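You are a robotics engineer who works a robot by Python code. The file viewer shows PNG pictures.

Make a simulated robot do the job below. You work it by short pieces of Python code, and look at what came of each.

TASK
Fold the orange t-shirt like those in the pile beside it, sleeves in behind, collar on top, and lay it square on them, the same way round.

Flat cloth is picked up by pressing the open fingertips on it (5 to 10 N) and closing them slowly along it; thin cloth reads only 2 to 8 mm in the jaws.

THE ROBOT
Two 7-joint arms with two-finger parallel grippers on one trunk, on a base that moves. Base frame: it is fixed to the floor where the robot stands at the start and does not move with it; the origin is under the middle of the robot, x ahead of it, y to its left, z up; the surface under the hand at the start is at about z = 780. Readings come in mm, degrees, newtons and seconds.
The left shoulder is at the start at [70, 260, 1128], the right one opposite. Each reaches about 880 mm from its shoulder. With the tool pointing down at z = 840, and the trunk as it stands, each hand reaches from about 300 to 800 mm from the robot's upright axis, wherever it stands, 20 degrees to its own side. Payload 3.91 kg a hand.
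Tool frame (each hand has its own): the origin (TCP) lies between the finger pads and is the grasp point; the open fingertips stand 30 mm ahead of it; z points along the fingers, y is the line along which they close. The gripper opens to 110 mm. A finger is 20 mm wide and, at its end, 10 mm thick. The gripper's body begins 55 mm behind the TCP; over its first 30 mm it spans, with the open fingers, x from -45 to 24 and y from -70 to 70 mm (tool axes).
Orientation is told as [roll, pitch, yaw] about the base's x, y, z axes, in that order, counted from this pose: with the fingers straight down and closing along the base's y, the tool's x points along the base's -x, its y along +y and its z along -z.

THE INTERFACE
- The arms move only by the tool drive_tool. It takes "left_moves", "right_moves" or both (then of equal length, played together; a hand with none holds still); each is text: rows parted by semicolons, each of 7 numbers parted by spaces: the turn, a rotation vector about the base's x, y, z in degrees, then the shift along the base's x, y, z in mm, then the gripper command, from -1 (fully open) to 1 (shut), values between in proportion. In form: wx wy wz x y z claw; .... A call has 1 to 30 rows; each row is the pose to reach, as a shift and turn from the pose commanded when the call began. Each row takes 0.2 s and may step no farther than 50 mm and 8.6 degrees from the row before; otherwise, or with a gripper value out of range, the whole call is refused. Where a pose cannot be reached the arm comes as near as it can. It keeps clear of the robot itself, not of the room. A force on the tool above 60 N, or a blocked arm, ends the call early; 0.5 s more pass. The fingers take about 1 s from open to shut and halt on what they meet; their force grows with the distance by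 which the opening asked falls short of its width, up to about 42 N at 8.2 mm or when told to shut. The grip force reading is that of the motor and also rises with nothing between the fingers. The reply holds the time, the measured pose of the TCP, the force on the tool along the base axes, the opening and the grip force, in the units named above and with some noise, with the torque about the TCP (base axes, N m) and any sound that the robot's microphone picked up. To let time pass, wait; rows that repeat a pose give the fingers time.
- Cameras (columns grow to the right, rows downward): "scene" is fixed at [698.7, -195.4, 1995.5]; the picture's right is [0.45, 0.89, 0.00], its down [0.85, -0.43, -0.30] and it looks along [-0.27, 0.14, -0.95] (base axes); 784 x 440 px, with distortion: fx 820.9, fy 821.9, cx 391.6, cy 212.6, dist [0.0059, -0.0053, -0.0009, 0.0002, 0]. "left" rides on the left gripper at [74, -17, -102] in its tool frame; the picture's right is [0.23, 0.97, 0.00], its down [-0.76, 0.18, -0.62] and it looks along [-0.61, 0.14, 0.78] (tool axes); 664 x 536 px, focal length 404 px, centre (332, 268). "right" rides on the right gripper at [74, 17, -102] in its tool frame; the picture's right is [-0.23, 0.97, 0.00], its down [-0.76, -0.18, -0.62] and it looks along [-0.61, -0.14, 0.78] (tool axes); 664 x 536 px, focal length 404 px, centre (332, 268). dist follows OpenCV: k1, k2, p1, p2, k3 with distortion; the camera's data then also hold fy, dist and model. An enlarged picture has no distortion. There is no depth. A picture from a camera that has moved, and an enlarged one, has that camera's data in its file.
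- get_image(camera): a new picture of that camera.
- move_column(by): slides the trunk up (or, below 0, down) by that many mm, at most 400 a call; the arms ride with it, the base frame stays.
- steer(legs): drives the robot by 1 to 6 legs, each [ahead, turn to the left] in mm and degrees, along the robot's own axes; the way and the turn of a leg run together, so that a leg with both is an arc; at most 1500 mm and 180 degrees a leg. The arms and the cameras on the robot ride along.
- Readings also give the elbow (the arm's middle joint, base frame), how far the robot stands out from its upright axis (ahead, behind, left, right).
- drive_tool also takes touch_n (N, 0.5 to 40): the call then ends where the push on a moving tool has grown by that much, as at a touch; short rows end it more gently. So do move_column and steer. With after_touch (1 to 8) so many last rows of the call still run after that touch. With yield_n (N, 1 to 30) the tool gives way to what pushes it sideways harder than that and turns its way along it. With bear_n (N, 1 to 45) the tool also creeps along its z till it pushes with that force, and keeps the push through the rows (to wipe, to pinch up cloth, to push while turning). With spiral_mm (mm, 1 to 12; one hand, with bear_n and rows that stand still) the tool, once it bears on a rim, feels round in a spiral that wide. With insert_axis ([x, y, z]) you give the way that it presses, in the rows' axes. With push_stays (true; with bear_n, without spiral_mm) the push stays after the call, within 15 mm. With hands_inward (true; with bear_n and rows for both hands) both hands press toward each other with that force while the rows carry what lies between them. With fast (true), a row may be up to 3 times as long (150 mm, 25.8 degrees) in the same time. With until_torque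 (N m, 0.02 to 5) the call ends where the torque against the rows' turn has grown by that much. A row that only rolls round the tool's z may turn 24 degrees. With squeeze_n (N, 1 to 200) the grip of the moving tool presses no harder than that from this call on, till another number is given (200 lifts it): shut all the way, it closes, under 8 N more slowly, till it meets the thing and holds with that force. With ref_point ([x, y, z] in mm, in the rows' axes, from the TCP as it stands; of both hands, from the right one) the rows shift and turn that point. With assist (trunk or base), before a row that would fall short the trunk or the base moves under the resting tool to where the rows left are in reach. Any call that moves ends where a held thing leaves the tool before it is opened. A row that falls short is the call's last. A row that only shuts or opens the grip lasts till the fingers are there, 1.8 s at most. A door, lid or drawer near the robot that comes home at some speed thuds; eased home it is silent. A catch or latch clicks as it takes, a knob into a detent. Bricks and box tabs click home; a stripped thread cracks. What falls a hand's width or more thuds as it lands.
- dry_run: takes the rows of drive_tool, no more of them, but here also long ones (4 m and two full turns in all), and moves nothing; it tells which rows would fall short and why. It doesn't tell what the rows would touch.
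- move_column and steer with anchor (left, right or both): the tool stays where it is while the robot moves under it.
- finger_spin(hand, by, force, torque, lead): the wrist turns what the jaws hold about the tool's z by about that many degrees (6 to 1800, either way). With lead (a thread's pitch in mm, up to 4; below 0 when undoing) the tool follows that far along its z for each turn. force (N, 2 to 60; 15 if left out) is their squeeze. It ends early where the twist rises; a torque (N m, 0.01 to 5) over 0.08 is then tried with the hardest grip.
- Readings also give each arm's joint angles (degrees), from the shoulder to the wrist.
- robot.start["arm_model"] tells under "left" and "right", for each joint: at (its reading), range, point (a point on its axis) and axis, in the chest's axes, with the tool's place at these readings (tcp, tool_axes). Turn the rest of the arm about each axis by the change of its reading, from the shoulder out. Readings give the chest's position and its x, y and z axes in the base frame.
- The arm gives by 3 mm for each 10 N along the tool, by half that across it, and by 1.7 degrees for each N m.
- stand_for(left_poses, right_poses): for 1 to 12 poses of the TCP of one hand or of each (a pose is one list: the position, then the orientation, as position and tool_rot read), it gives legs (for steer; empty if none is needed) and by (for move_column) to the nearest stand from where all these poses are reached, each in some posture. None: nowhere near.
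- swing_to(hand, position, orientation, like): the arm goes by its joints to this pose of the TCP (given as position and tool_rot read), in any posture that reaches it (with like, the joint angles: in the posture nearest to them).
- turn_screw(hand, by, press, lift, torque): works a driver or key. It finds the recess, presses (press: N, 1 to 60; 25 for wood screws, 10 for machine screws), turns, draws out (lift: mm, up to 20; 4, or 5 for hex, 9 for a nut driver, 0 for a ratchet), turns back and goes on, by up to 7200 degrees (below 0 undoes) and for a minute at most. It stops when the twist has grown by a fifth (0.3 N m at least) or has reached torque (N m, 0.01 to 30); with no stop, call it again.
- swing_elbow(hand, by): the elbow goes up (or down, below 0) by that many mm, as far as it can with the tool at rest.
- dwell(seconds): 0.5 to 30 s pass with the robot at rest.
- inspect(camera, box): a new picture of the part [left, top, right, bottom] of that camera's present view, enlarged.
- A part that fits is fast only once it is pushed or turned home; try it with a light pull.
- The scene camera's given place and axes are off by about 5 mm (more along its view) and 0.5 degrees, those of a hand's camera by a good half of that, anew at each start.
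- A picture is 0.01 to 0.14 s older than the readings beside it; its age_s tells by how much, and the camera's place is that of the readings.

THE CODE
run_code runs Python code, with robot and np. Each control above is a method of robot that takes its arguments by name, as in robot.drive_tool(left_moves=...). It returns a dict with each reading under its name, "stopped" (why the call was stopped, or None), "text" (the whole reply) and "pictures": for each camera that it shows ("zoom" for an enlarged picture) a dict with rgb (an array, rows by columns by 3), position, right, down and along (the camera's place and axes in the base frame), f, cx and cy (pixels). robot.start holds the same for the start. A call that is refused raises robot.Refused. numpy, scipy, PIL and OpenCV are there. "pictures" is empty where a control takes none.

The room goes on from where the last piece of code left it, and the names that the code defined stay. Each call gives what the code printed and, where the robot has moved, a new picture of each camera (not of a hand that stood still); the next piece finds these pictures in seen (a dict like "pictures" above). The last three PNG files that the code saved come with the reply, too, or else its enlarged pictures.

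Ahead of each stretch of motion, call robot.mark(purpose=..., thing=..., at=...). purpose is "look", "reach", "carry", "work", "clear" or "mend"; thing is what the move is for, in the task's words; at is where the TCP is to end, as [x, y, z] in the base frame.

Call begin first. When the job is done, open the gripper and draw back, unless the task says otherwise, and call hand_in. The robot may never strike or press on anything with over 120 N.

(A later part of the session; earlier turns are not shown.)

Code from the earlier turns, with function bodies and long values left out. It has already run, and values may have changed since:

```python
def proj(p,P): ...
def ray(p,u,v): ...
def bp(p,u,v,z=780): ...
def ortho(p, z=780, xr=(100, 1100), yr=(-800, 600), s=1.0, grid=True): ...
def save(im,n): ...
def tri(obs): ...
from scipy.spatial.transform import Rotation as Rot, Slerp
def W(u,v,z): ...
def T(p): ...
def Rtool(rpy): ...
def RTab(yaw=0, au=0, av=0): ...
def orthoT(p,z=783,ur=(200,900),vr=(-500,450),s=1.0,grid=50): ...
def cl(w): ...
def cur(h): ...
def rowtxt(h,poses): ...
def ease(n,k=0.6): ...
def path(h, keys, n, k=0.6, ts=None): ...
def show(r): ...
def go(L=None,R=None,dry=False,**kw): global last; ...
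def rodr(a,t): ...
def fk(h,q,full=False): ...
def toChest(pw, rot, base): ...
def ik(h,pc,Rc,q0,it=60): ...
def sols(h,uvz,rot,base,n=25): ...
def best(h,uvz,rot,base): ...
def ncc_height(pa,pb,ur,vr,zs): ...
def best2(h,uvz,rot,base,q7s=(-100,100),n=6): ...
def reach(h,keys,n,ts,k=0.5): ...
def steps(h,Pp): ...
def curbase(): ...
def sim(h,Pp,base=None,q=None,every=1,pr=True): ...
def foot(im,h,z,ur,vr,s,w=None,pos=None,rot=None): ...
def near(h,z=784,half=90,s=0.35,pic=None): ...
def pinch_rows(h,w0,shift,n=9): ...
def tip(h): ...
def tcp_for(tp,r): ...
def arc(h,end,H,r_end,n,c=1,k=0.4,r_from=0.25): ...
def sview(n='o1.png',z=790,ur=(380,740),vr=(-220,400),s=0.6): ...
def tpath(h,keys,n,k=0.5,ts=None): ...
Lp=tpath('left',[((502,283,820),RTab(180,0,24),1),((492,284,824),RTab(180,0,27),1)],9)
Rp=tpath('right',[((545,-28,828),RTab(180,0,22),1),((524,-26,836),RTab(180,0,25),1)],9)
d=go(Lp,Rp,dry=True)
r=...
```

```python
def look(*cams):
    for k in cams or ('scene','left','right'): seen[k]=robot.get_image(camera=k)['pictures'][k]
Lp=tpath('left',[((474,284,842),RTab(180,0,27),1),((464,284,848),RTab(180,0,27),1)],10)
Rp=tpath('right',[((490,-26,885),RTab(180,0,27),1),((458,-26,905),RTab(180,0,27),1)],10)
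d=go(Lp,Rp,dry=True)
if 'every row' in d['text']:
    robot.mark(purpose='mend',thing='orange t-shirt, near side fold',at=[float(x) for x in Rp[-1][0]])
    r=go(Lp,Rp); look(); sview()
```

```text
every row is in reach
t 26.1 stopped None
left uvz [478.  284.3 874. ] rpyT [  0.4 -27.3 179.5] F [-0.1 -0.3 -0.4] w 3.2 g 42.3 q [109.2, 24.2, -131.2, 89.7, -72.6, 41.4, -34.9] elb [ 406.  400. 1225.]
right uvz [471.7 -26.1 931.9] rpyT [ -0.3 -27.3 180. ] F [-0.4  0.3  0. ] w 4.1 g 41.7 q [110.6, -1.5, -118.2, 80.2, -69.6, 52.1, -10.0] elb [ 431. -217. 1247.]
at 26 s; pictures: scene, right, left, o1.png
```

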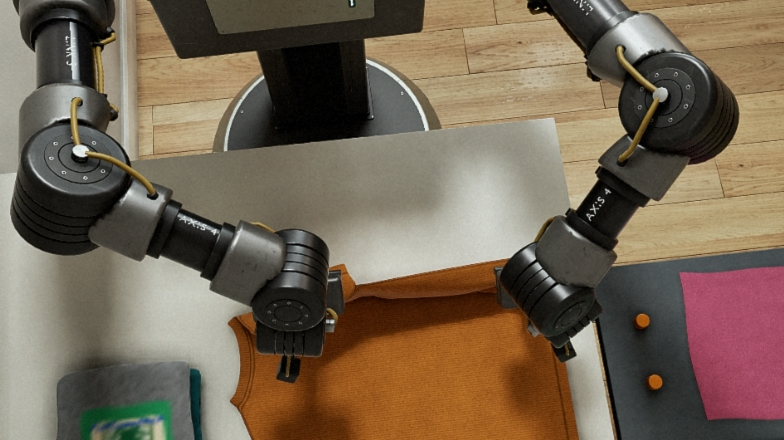

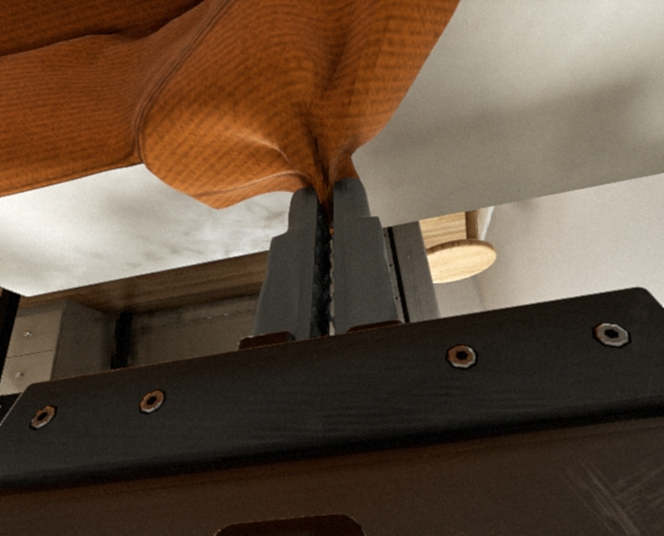

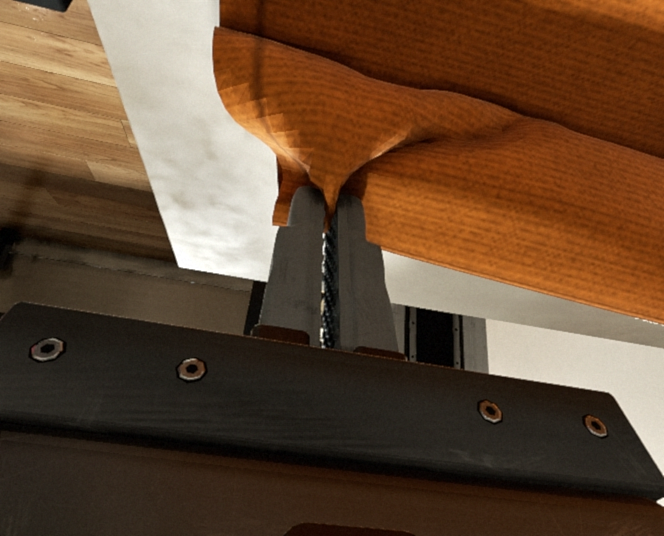

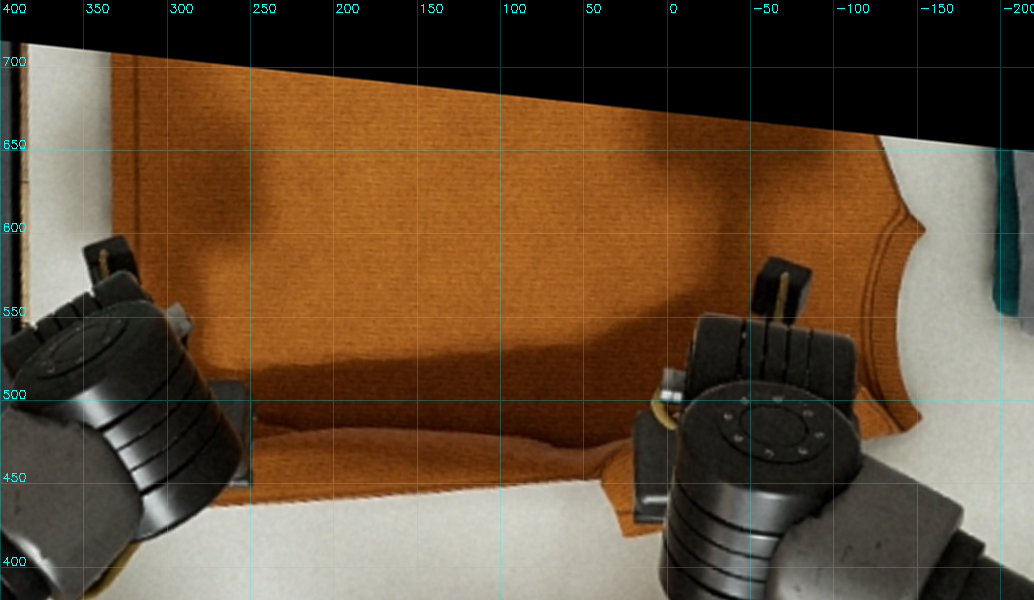

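```python
Rl=RTab(180,0,27)
Lp=tpath('left',[((450,284,834),Rl,1),((447,284,828),Rl,1),((468,284,826),Rl,1),((484,283,820),Rl,1),((492,283,810),Rl,1)],22,0.3,[0,0.16,0.28,0.55,0.78,1])
Rp=tpath('right',[((438,-26,892),Rl,1),((432,-26,883),Rl,1),((482,-26,872),Rl,1),((511,-27,842),Rl,1),((521,-28,812),Rl,1)],22,0.3,[0,0.16,0.28,0.55,0.78,1])
d=go(Lp,Rp,dry=True)
if 'every row' in d['text']:
    robot.mark(purpose='work',thing='orange t-shirt, fold near side in',at=[float(x) for x in Rp[-1][0]])
    r=go(Lp,Rp); look(); sview(); save(np.hstack([near('left',792,130,0.5),near('right',792,130,0.5)]),'o2.png')
```

```text
every row is in reach
t 31.3 stopped None
left uvz [505.2 282.9 836.6] rpyT [-1.000e-01 -2.720e+01 -1.798e+02] F [-0.  -0.4 -0.3] w 3.2 g 42.3 q [103.9, 19.7, -133.9, 79.0, -71.5, 42.4, -39.5] elb [ 423.  372. 1195.]
right uvz [534.4 -28.3 838.7] rpyT [ -0.3 -26.8 180. ] F [-0.7  0.6 -0.1] w 4.1 g 41.6 q [100.3, -11.7, -135.9, 55.8, -64.4, 59.4, -23.0] elb [ 436. -156. 1172.]
at 31 s; pictures: scene, right, left, o1.png, o2.png
```

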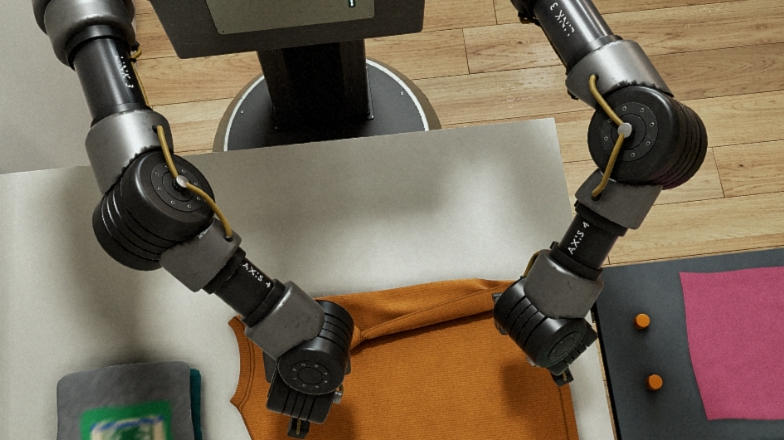

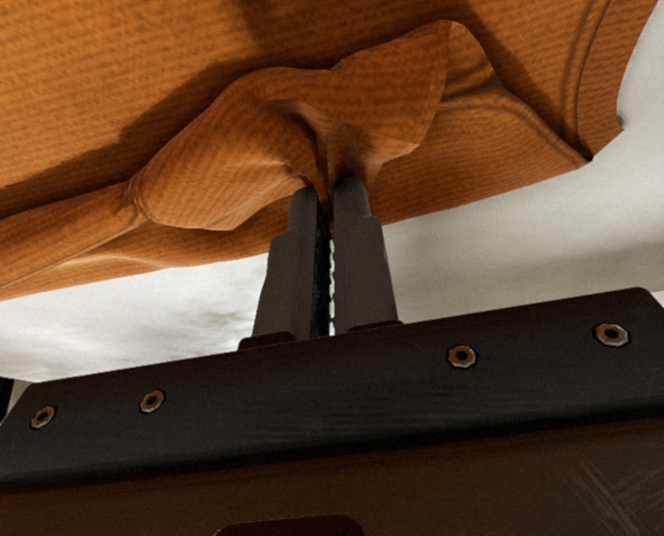

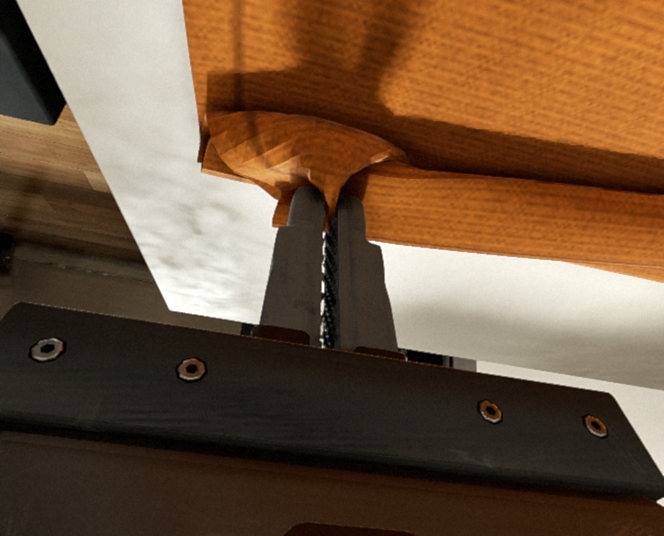

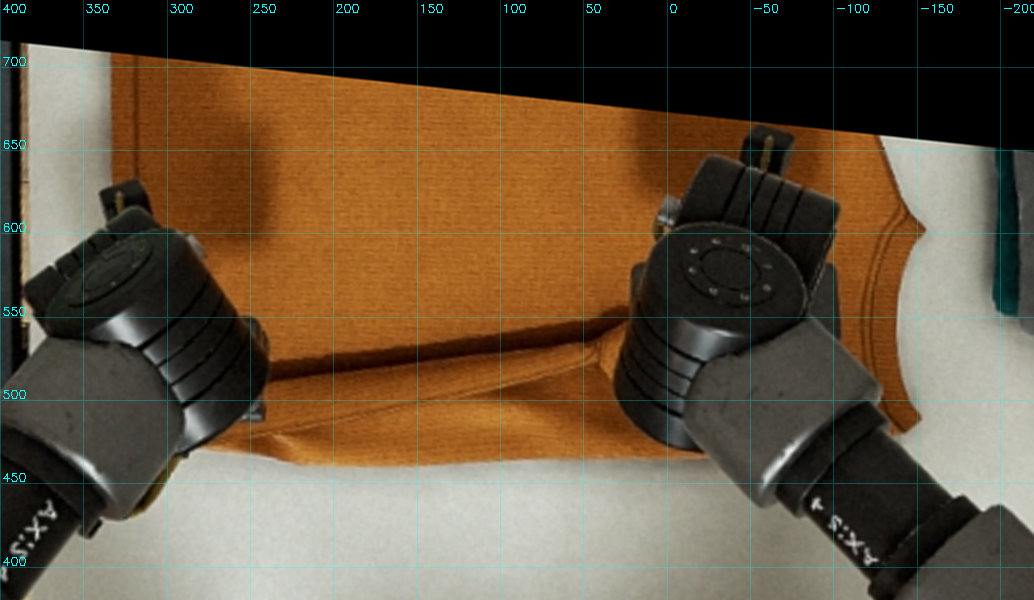

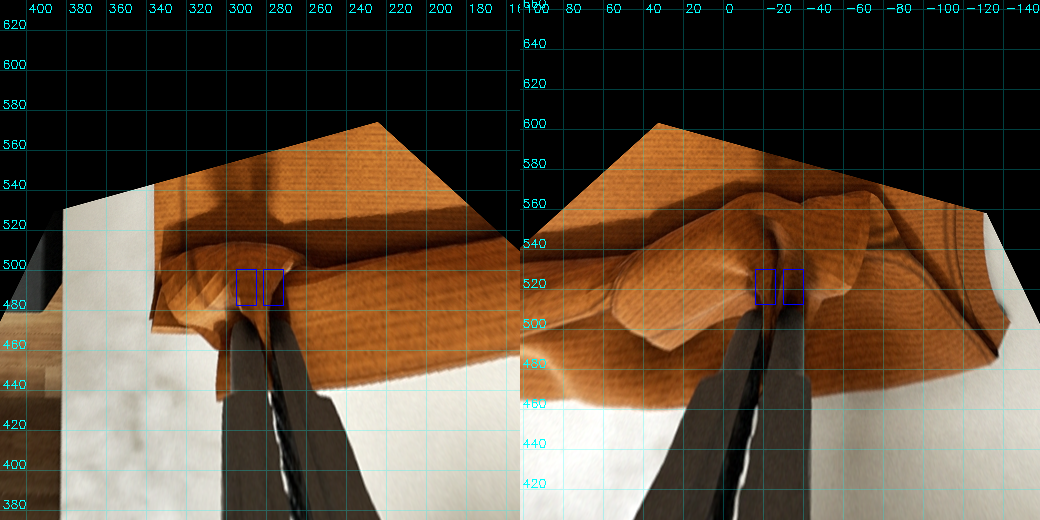

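```python
Rl=RTab(180,0,27)
Lp=tpath('left',[((465,284,830),Rl,1),((438,284,826),RTab(180,0,20),1)],14,0.5,[0,0.5,1])
Rp=tpath('right',[((462,-30,872),Rl,1),((378,-34,858),RTab(180,0,15),1)],14,0.5,[0,0.5,1])
d=go(Lp,Rp,dry=True)
if 'every row' in d['text']:
    robot.mark(purpose='mend',thing='orange t-shirt, near side fold',at=[float(x) for x in Rp[-1][0]])
    r=go(Lp,Rp); look(); sview(ur=(340,700))
```

```text
every row is in reach
t 34.7 stopped None
left uvz [448.4 283.4 855. ] rpyT [  -0.3  -19.8 -179.8] F [-0.2 -0.9 -0.1] w 3.2 g 42.0 q [108.3, 31.5, -126.0, 104.3, -68.9, 27.2, -22.9] elb [ 388.  442. 1216.]
right uvz [385.3 -34.  887.2] rpyT [ 1.0e-01 -1.5e+01 -1.8e+02] F [ 0.1  1.  -0.1] w 4.1 g 41.7 q [105.4, 6.0, -106.9, 111.5, -66.1, 23.1, 16.6] elb [ 442. -264. 1220.]
at 35 s; pictures: scene, right, left, o1.png
```

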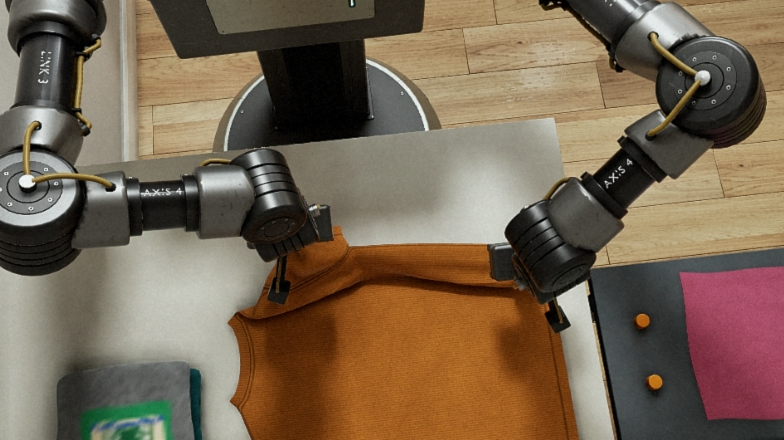

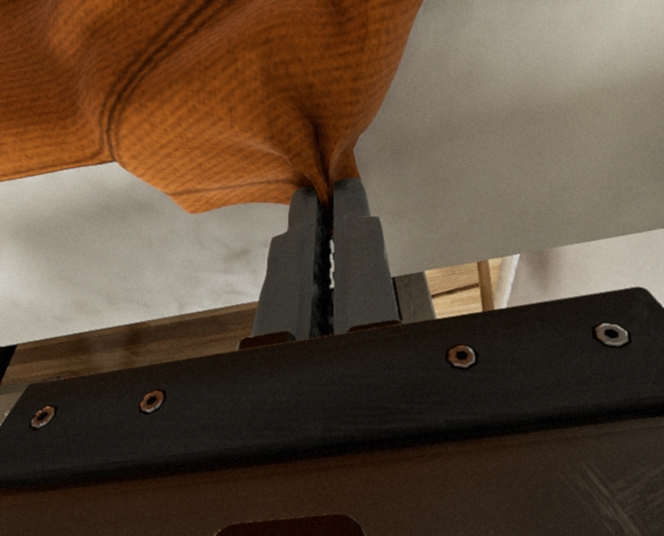

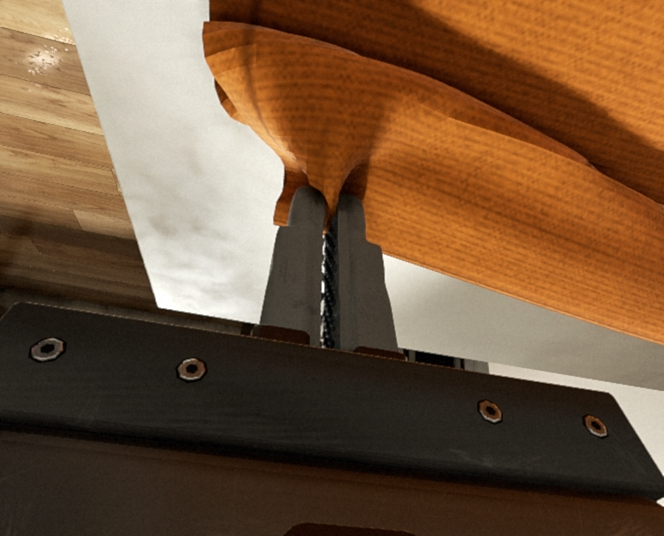

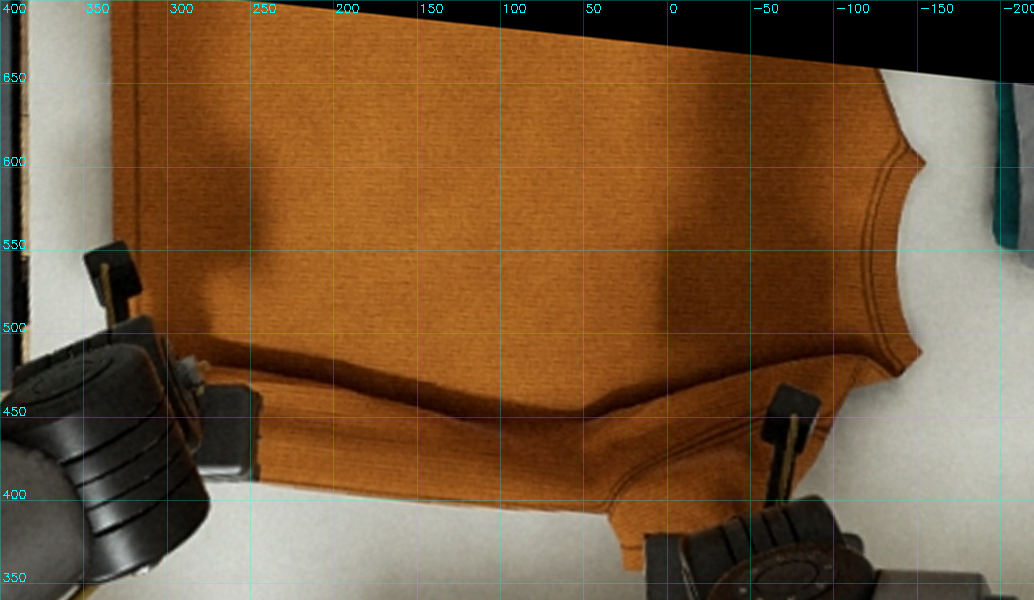

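```python
A=lambda a:RTab(180,0,a)
Lp=tpath('left',[((412,284,812),A(5),1),((434,284,825),A(10),1),((458,284,829),A(18),1),((476,284,824),A(24),1),((484,283,818),A(27),1),((487,283,811),A(27),1)],30,0.3,[0,0.26,0.45,0.62,0.78,0.9,1])
Rp=tpath('right',[((333,-30,822),A(0),1),((385,-33,860),A(6),1),((440,-36,873),A(15),1),((484,-38,860),A(22),1),((504,-38,836),A(27),1),((511,-38,812),A(27),1)],30,0.3,[0,0.26,0.45,0.62,0.78,0.9,1])
print(steps('left',Lp),steps('right',Rp))
d=go(Lp,Rp,dry=True)
if 'every row' in d['text']:
    robot.mark(purpose='work',thing='orange t-shirt, fold near side in',at=[float(x) for x in Rp[-1][0]])
    r=go(Lp,Rp); look(); sview(); save(np.hstack([near('left',792,130,0.5),near('right',792,130,0.5)]),'o2.png')
```

```text
[7.3 2. ] [17.4  2.1]
every row is in reach
t 41.3 stopped None
left uvz [501.4 282.9 837.1] rpyT [  0.2 -26.9 179.8] F [ 0.1 -1.  -0.2] w 3.2 g 41.6 q [103.7, 20.9, -132.1, 80.5, -72.4, 40.8, -39.2] elb [ 421.  380. 1194.]
right uvz [525.1 -37.7 838.5] rpyT [ 1.000e-01 -2.670e+01  1.799e+02] F [-0.7  0.9  0.1] w 4.1 g 41.7 q [99.7, -8.6, -130.1, 59.1, -69.6, 53.7, -24.7] elb [ 441. -174. 1171.]
at 41 s; pictures: scene, right, left, o1.png, o2.png
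```

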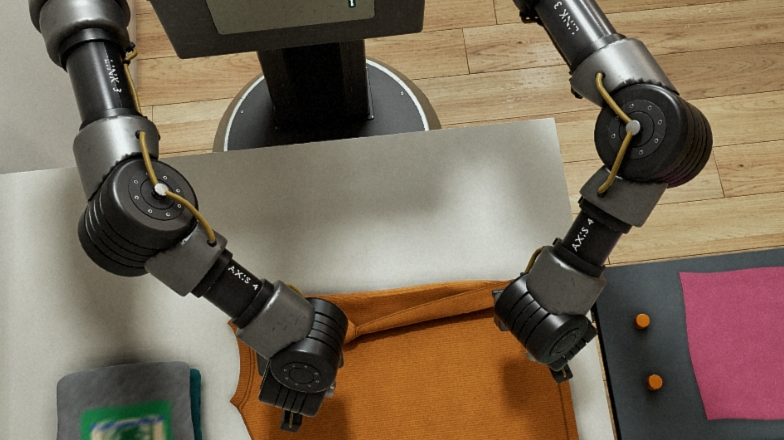

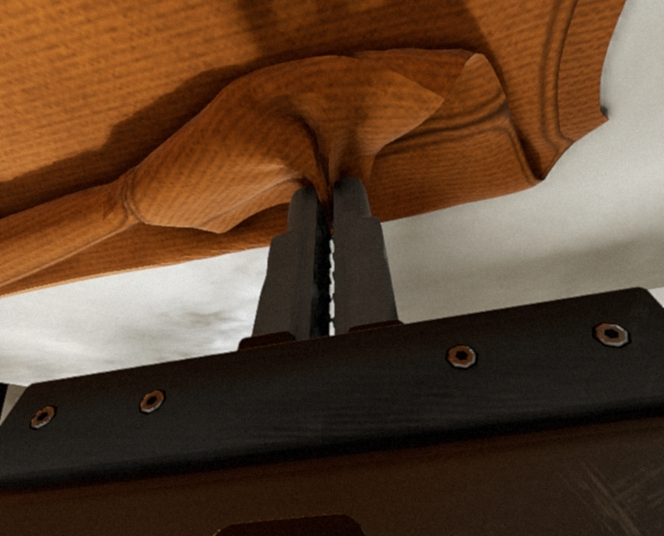

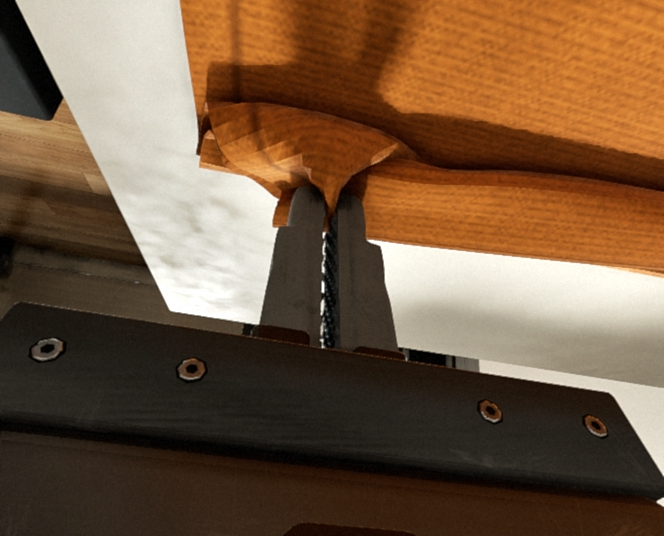

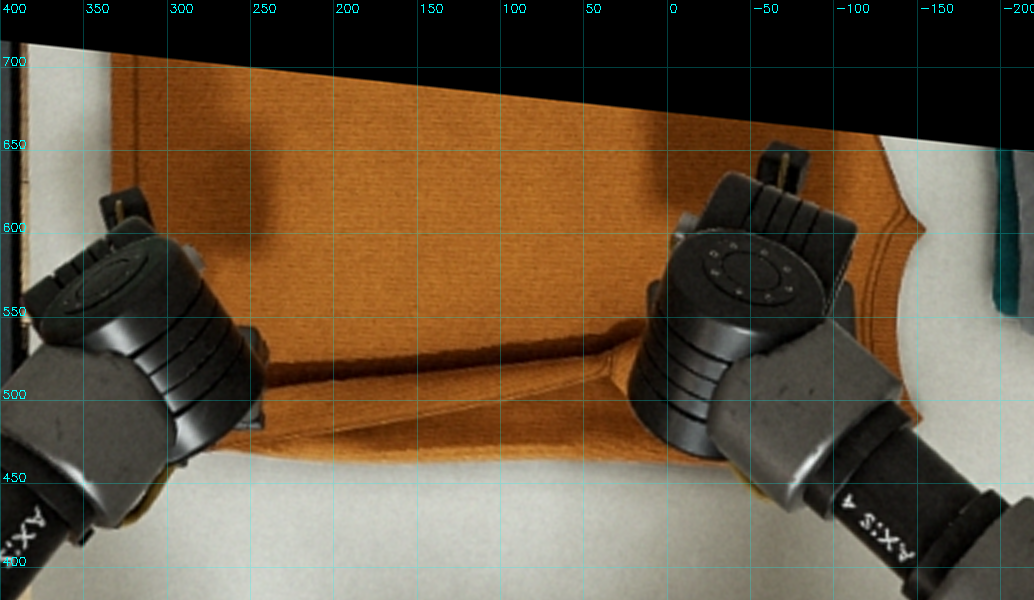

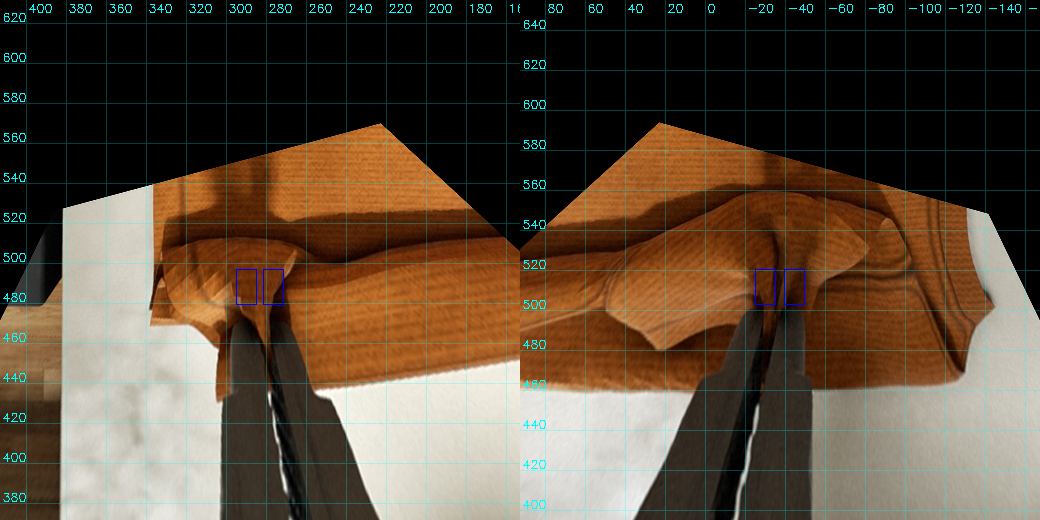

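```python
c30=cl(30)
Lp=tpath('left',[((495,283,810),A(27),c30)],4,0); Rp=tpath('right',[((521,-38,810),A(27),c30)],4,0)
robot.mark(purpose='clear',thing='orange t-shirt, near side',at=[float(x) for x in Rp[-1][0]])
r=go(Lp,Rp)
```

```text
t 42.6 stopped None
left uvz [507.9 284.1 836.7] rpyT [  0.2 -26.9 179.9] F [-0.2  0.2 -0.2] w 29.6 g 0.1 q [103.5, 20.0, -133.0, 78.2, -72.6, 41.9, -40.7] elb [ 424.  374. 1192.]
right uvz [534.7 -38.6 836.3] rpyT [  0.  -27.2 180. ] F [-0.7 -0.1  0. ] w 30.2 g 0.1 q [99.2, -11.0, -134.5, 54.3, -68.9, 58.3, -27.4] elb [ 438. -161. 1165.]
at 43 s; pictures: scene, right, left
```

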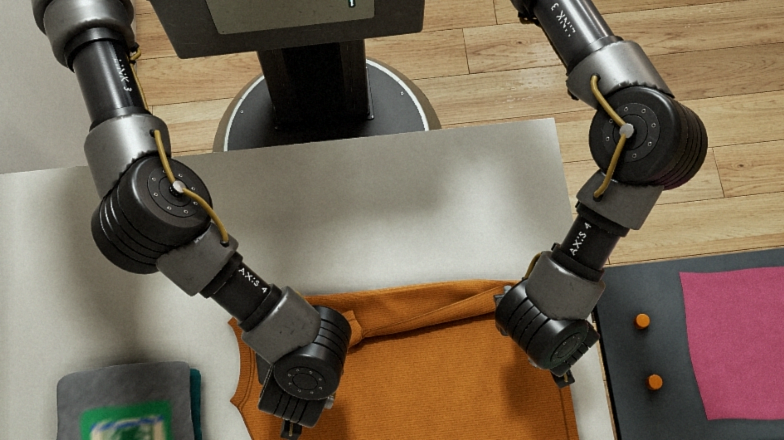

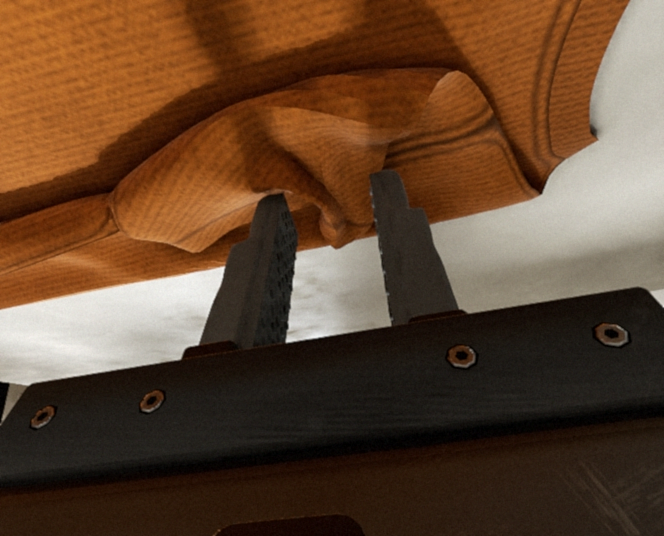

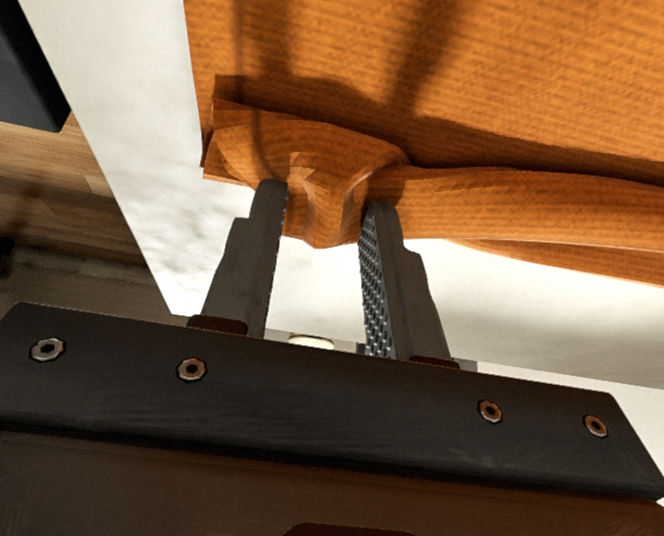

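```python
Lp=tpath('left',[((503,284,804),A(27),c30),((530,284,802),A(27),c30)],7,0.3); Rp=tpath('right',[((529,-38,803),A(27),c30),((560,-38,801),A(25),c30)],7,0.3)
d=go(Lp,Rp,dry=True)
if 'every row' in d['text']:
    robot.mark(purpose='work',thing='orange t-shirt, smooth near flap',at=[float(x) for x in Rp[-1][0]])
    r=go(Lp,Rp); look(); sview()
```

```text
right hand would fall short: row 7 (row 7: joint 3 at its end (1 is at the shoulder); short by 7.0 mm and 0.0 degrees; the last pose is in reach with the trunk moved by -100.0 mm; with assist the robot looks for a place from which the rows are in reach)
at 43 s; pictures: scene
```

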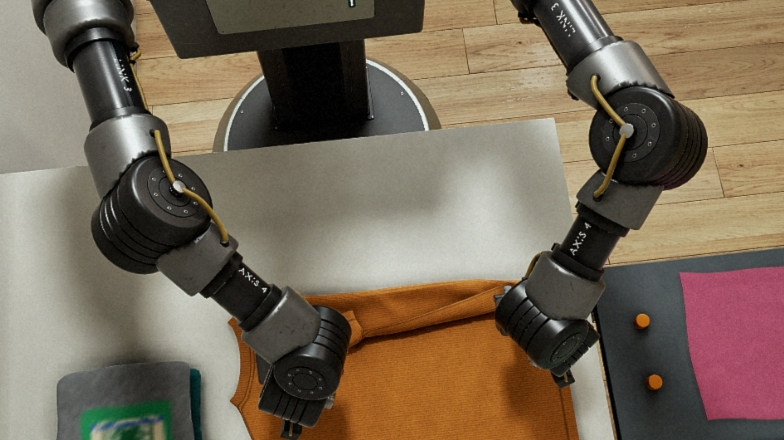

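```python
Lp=tpath('left',[((503,284,804),A(25),c30),((530,284,801),A(18),c30)],7,0.3); Rp=tpath('right',[((529,-38,803),A(24),c30),((560,-38,800),A(16),c30)],7,0.3)
d=go(Lp,Rp,dry=True)
if 'every row' in d['text']:
    robot.mark(purpose='work',thing='orange t-shirt, smooth near flap',at=[float(x) for x in Rp[-1][0]])
    r=go(Lp,Rp); look(); sview()
```

```text
every row is in reach
t 44.6 stopped None
left uvz [539.9 284.  829.7] rpyT [   0.   -18.1 -179.8] F [-0.2  0.2 -0.1] w 29.6 g 0.1 q [103.4, 21.3, -131.0, 77.9, -68.5, 34.2, -38.0] elb [ 421.  382. 1192.]
right uvz [568.2 -37.6 829.2] rpyT [ 1.00e-01 -1.61e+01 -1.80e+02] F [-0.4 -0.5  0.1] w 30.2 g 0.1 q [99.4, -8.7, -130.1, 56.4, -65.9, 44.8, -23.7] elb [ 441. -174. 1169.]
at 45 s; pictures: scene, right, left, o1.png
```

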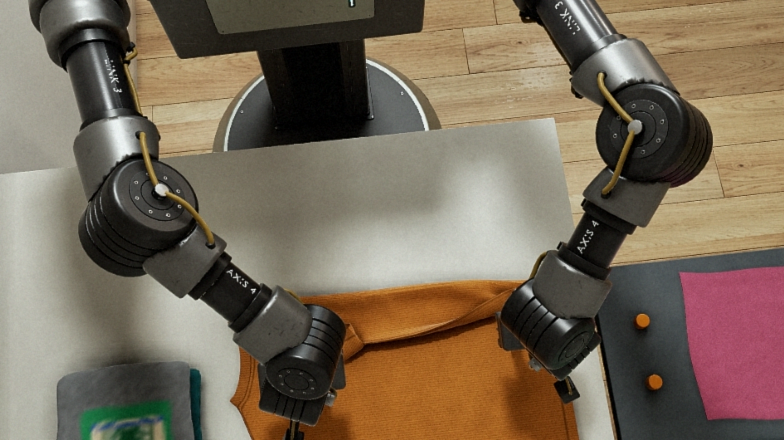

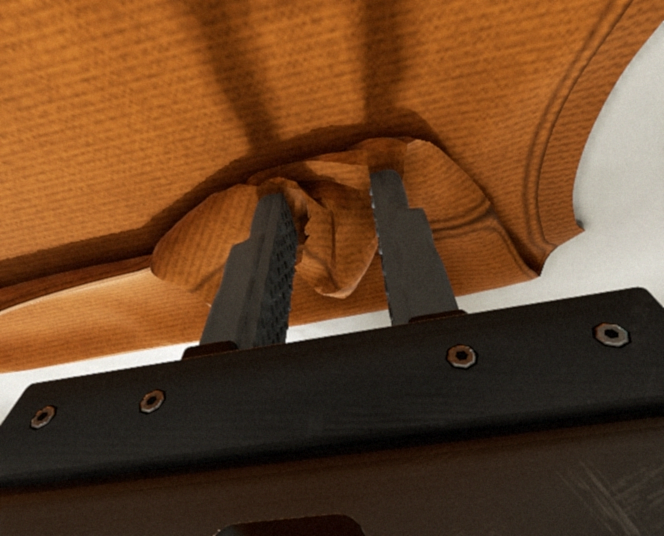

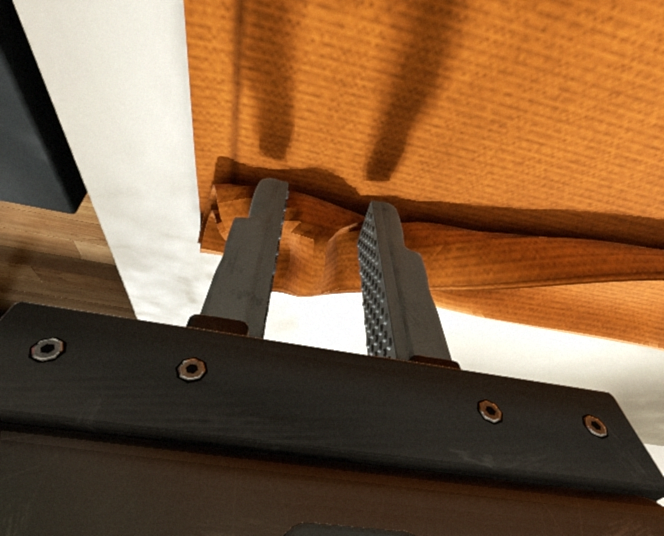

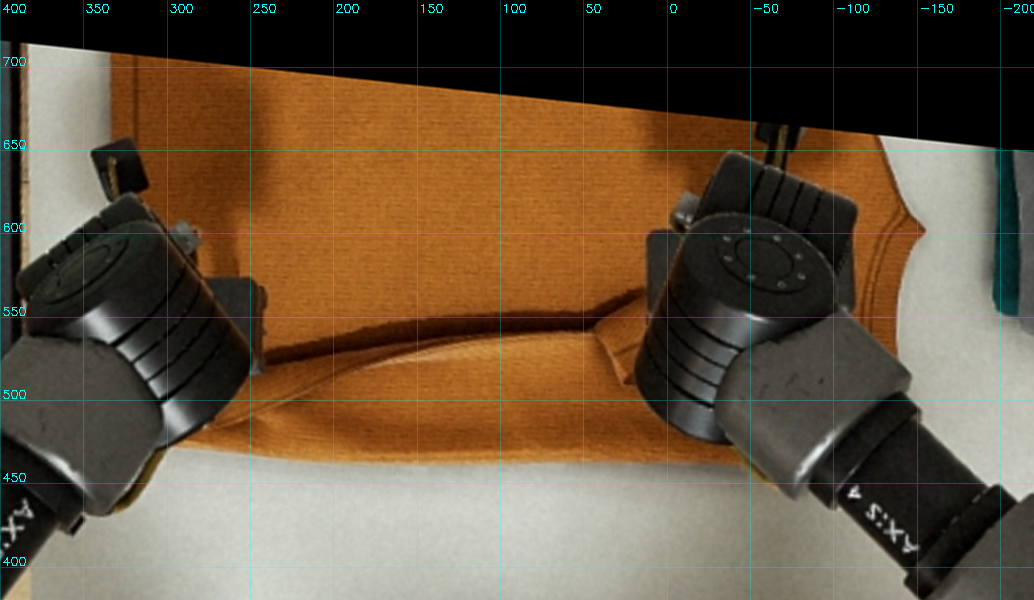

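```python
Lp=tpath('left',[((520,286,828),A(10),c30),((480,292,838),A(0),c30)],12,0.4)
Rp=tpath('right',[((585,-36,794),A(10),c30),((635,-33,793),A(2),c30)],12,0.3)
d=go(Lp,Rp,dry=True)
if 'every row' in d['text']:
    robot.mark(purpose='work',thing='orange t-shirt, smooth near flap',at=[float(x) for x in Rp[-1][0]])
    r=go(Lp,Rp); look(); sview()
```

```text
every row is in reach
t 47.7 stopped None
left uvz [479.7 292.  867.7] rpyT [-1.0e-01 -4.0e-01 -1.8e+02] F [-0.1  0.2  0.3] w 29.6 g 0.0 q [112.6, 36.8, -125.6, 113.7, -63.6, 8.4, -17.6] elb [ 364.  471. 1233.]
right uvz [635.8 -33.1 822.1] rpyT [   0.3   -2.  -180. ] F [-0.3 -0.2 -0.2] w 30.2 g 0.0 q [98.0, -11.1, -132.9, 48.2, -60.2, 36.0, -24.1] elb [ 438. -159. 1158.]
at 48 s; pictures: scene, right, left, o1.png
```

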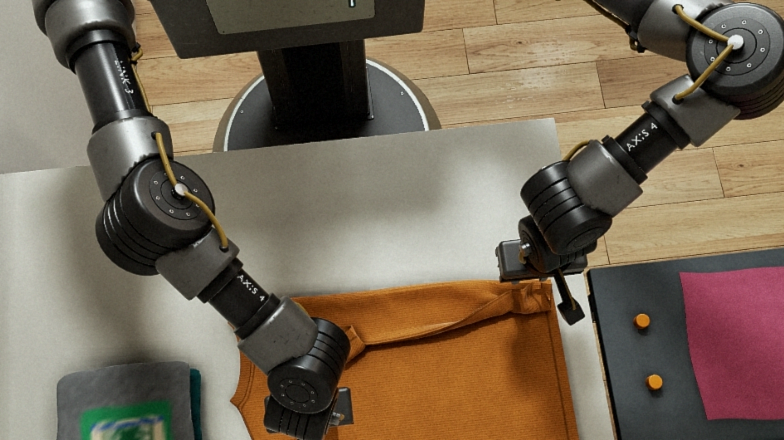

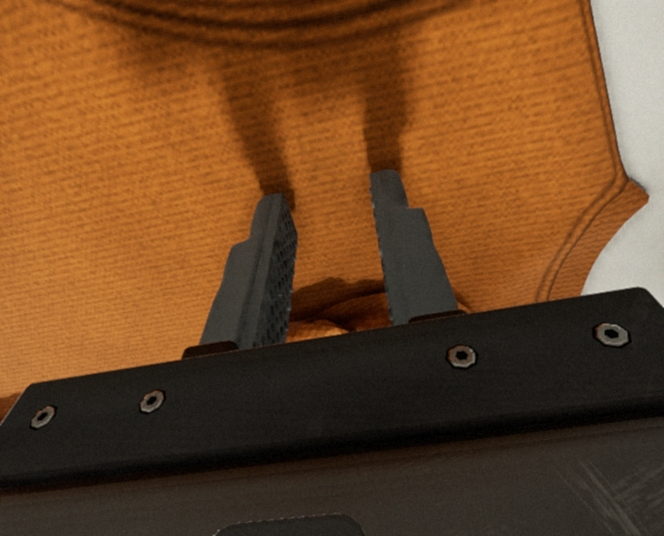

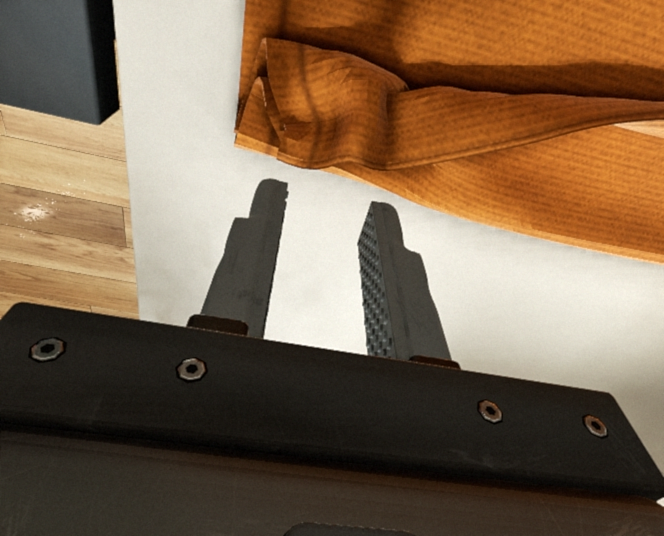

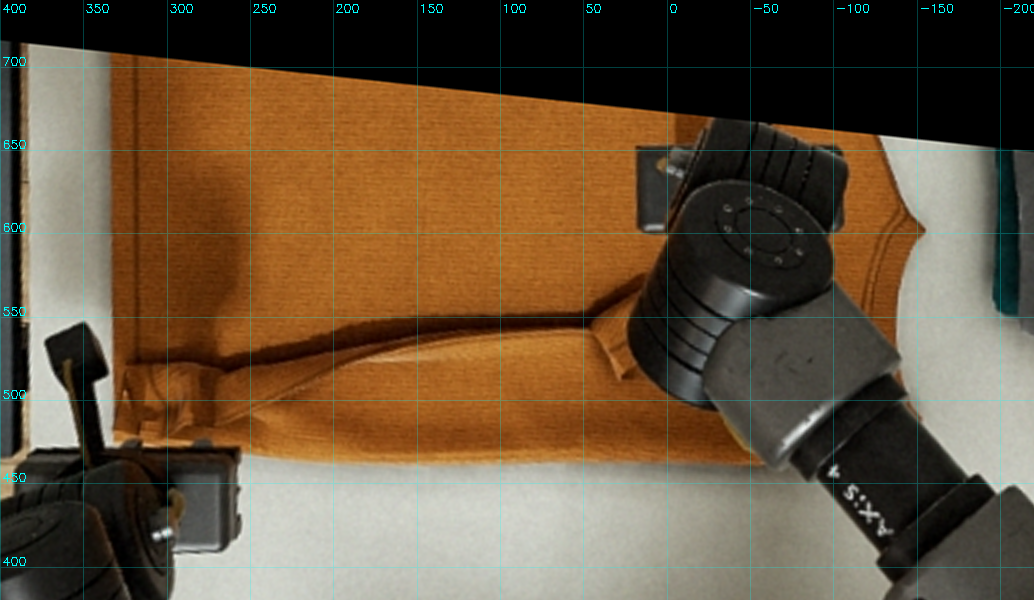

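```python
Rp=tpath('right',[((615,-33,840),A(0),c30),((520,-30,862),A(0),c30)],10,0.5)
robot.mark(purpose='mend',thing='orange t-shirt, near sleeve',at=[float(x) for x in Rp[-1][0]])
r=go(None,Rp); look()
Z=robot.inspect(camera='left',box=[215,10,455,200])['pictures']['zoom']; save(Z['rgb'],'z1.png'); ZL=Z
sview()
```

```text
t 50.0 stopped None
left uvz [479.5 291.8 867.8] rpyT [-1.0e-01 -4.0e-01 -1.8e+02] F [-0.1  0.1  0.3] w 29.6 g 0.1 q [112.5, 36.8, -125.6, 113.6, -63.5, 8.4, -17.7] elb [ 364.  471. 1234.]
right uvz [519.8 -30.5 893.1] rpyT [-4.0e-01  1.0e-01  1.8e+02] F [-0.3 -0.1 -0.1] w 30.2 g 0.0 q [107.2, 3.3, -112.0, 91.7, -68.1, 16.5, -0.9] elb [ 439. -247. 1230.]
at 50 s; pictures: scene, right, z1.png, o1.png
```

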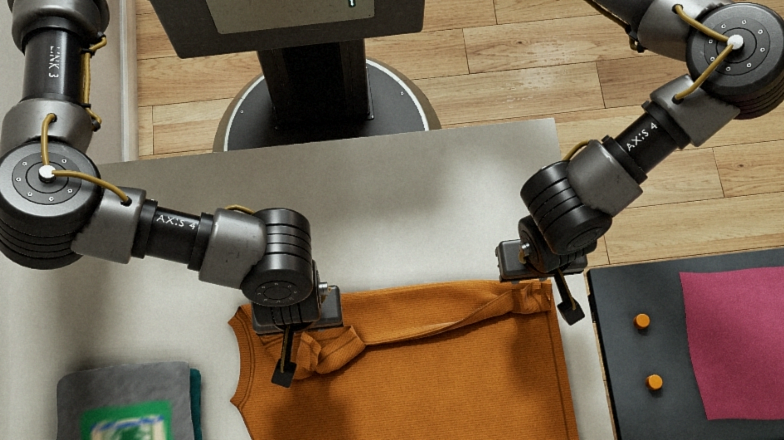

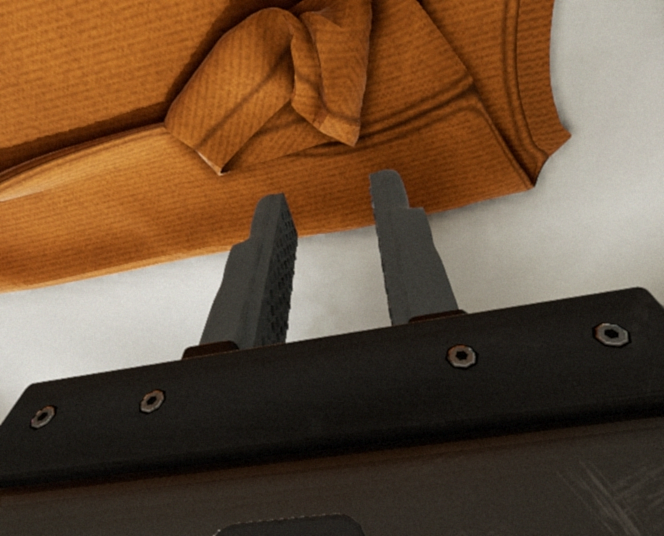

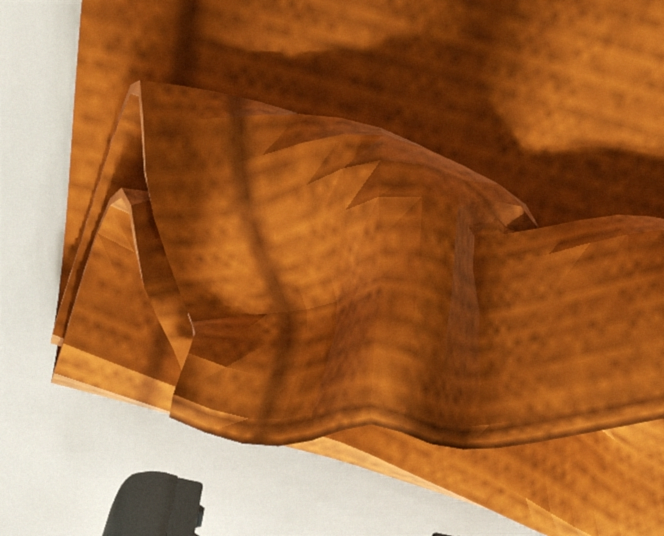

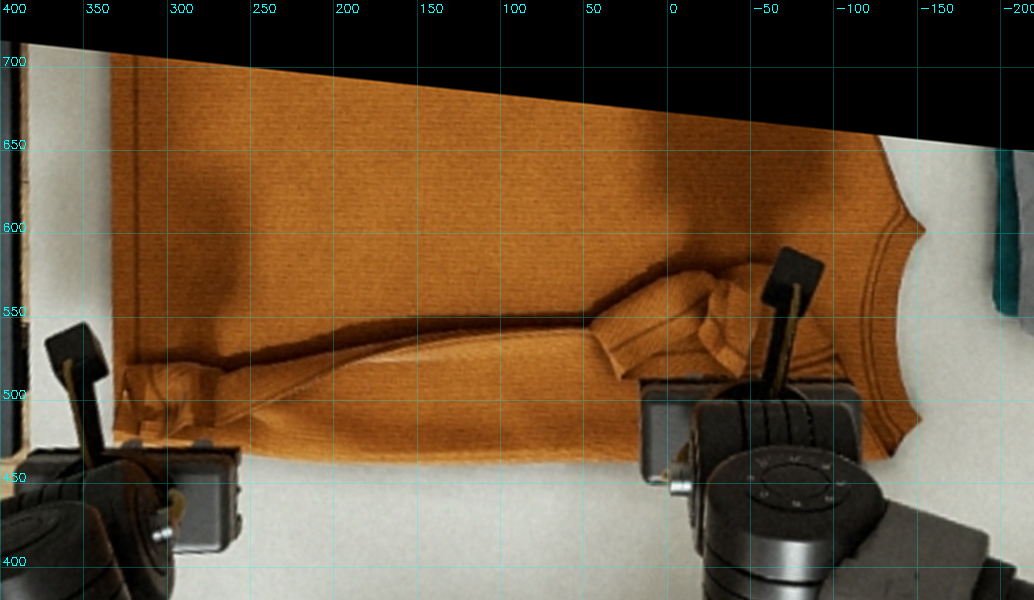

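```python
ZS1=robot.inspect(camera='scene',box=[260,310,391,384])['pictures']['zoom']; save(ZS1['rgb'],'z1.png')
ZR=robot.inspect(camera='right',box=[150,0,470,258])['pictures']['zoom']; save(ZR['rgb'],'z2.png')
ZS2=robot.inspect(camera='scene',box=[440,265,571,339])['pictures']['zoom']; save(ZS2['rgb'],'z3.png')
```

```text
at 50 s; pictures: z1.png, z2.png, z3.png
```

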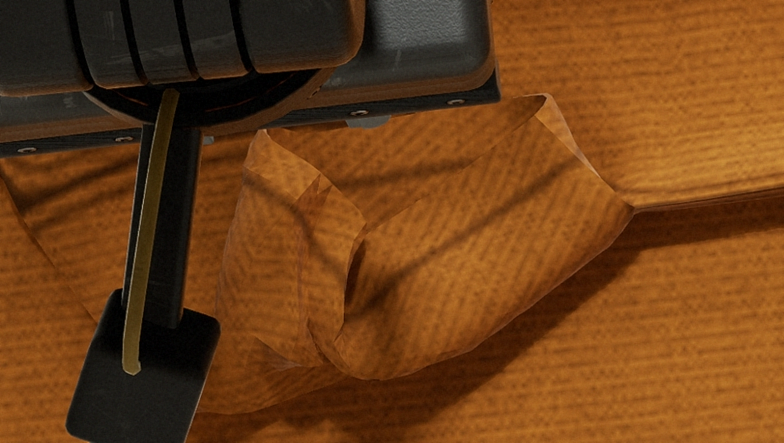

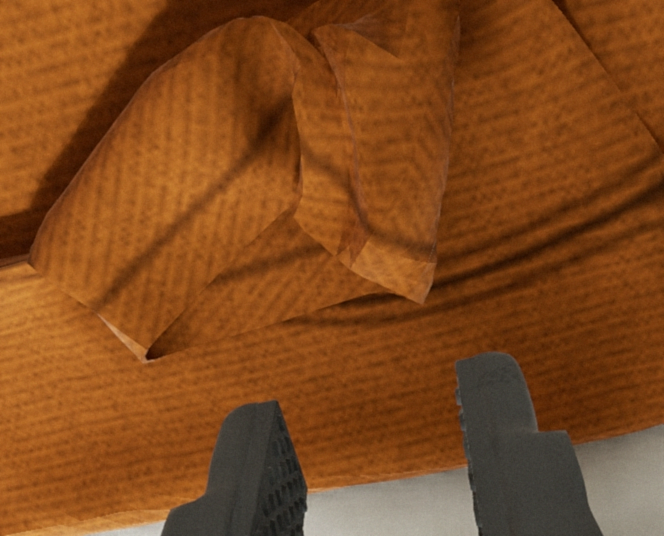

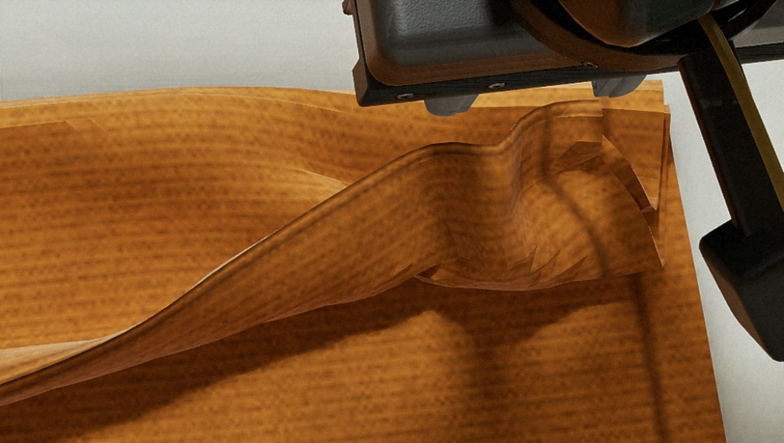

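```python
def tt(n,*obs):
    X,e=tri(list(obs)); print(n,np.round(T(X),1),e); return T(X)
tt('sl low corner',(ZS1,546,95),(ZR,148,360))
tt('sl tip',(ZS1,262,130),(ZR,423,302))
tt('armpit',(ZS1,634,208),(ZR,29,260))
tt('hem mid',(ZS1,365,232),(ZR,295,212))
tt('loop',(ZS1,372,378),(ZR,250,17))
tt('seam',(ZS1,583,163),(ZR,95,312))
tt('L corner',(ZS2,602,101),(ZL,171,416))
tt('L loop',(ZS2,663,266),(ZL,138,82))
tt('L loop2',(ZS2,655,210),(ZL,122,190))
tt('L fold',(ZS2,670,106),(ZL,53,340))
tt('L fold2',(ZS2,663,82),(ZL,52,381))
tt('L notch',(ZS2,416,276),(ZL,536,226))
tt('L edge',(ZS2,500,143),(ZL,370,418))
```

```text
sl low corner [516.3  29.6 800.8] [array([2.3, 3.6]), array([3. , 3.2])]
sl tip [516.9 -40.3 802.2] [array([0.7, 0.4]), array([0.8, 0.3])]
armpit [545.7  47.9 798.9] [array([1. , 3.3]), array([2.1, 3.3])]
hem mid [544.8 -17.2 806.7] [array([-0., -0.]), array([-0. , -0.1])]
loop [580.1 -18.7 804.6] [array([-0.4,  3.2]), array([0.4, 4.6])]
seam [533.   36.5 803.3] [array([-0.5, -1.2]), array([-0.9, -1.3])]
L corner [480.9 314.7 808.7] [array([ 5.4, -4.3]), array([ 9.9, -4.6])]
L loop [515.9 331.1 765. ] [array([ 0.6, -3.5]), array([ 2.1, -6. ])]
L loop2 [503.9 329.  780.9] [array([ 4.2, -5.6]), array([ 8.5, -7.4])]
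L fold [480.6 335.6 790.2] [array([ 6.9, -3.1]), array([11.3, -1.9])]
L fold2 [474.9 334.6 792.8] [array([ 8. , -3.3]), array([12.9, -1.8])]
L notch [514.4 265.4 783.9] [array([ 0.2, -5.7]), array([ 3.9, -9.4])]
L edge [489.5 286.5 813.3] [array([ 2.5, -4.3]), array([ 6., -6.])]
at 50 s; pictures: none, as the robot has not moved
```

```python
c40=cl(40); c36=cl(36)
Lp=tpath('left',[((460,286,822),A(0),c36),((460,286,800),A(0),c36),((475,286,798.5),A(0),c36),((505,287,797),A(0),c36)],16,0.3,[0,0.3,0.55,0.72,1])
Rp=tpath('right',[((496,-14,822),A(0),c40),((494,-11,796),A(0),c40),((510,-11,794),A(0),c40),((545,-8,794),A(0),cl(46))],16,0.3,[0,0.3,0.55,0.72,1])
d=go(Lp,Rp,dry=True)
if 'every row' in d['text']:
    robot.mark(purpose='mend',thing='orange t-shirt, curled sleeve and hem corner',at=[float(x) for x in Rp[-1][0]])
    r=go(Lp,Rp); look(); sview()
```

```text
every row is in reach
t 53.9 stopped None
left uvz [505.3 287.2 827.5] rpyT [ 0.0e+00  1.0e-01 -1.8e+02] F [-0.3  0.2  0.3] w 35.7 g 0.1 q [104.8, 35.0, -122.9, 105.8, -63.5, 5.1, -22.3] elb [ 382.  461. 1195.]
right uvz [545.   -7.7 823.6] rpyT [ 2.0e-01 -1.0e-01  1.8e+02] F [0.  0.2 0. ] w 45.2 g 0.1 q [99.9, -3.2, -117.7, 78.6, -64.2, 15.2, -6.4] elb [ 446. -206. 1179.]
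at 54 s; pictures: scene, right, left, o1.png
```

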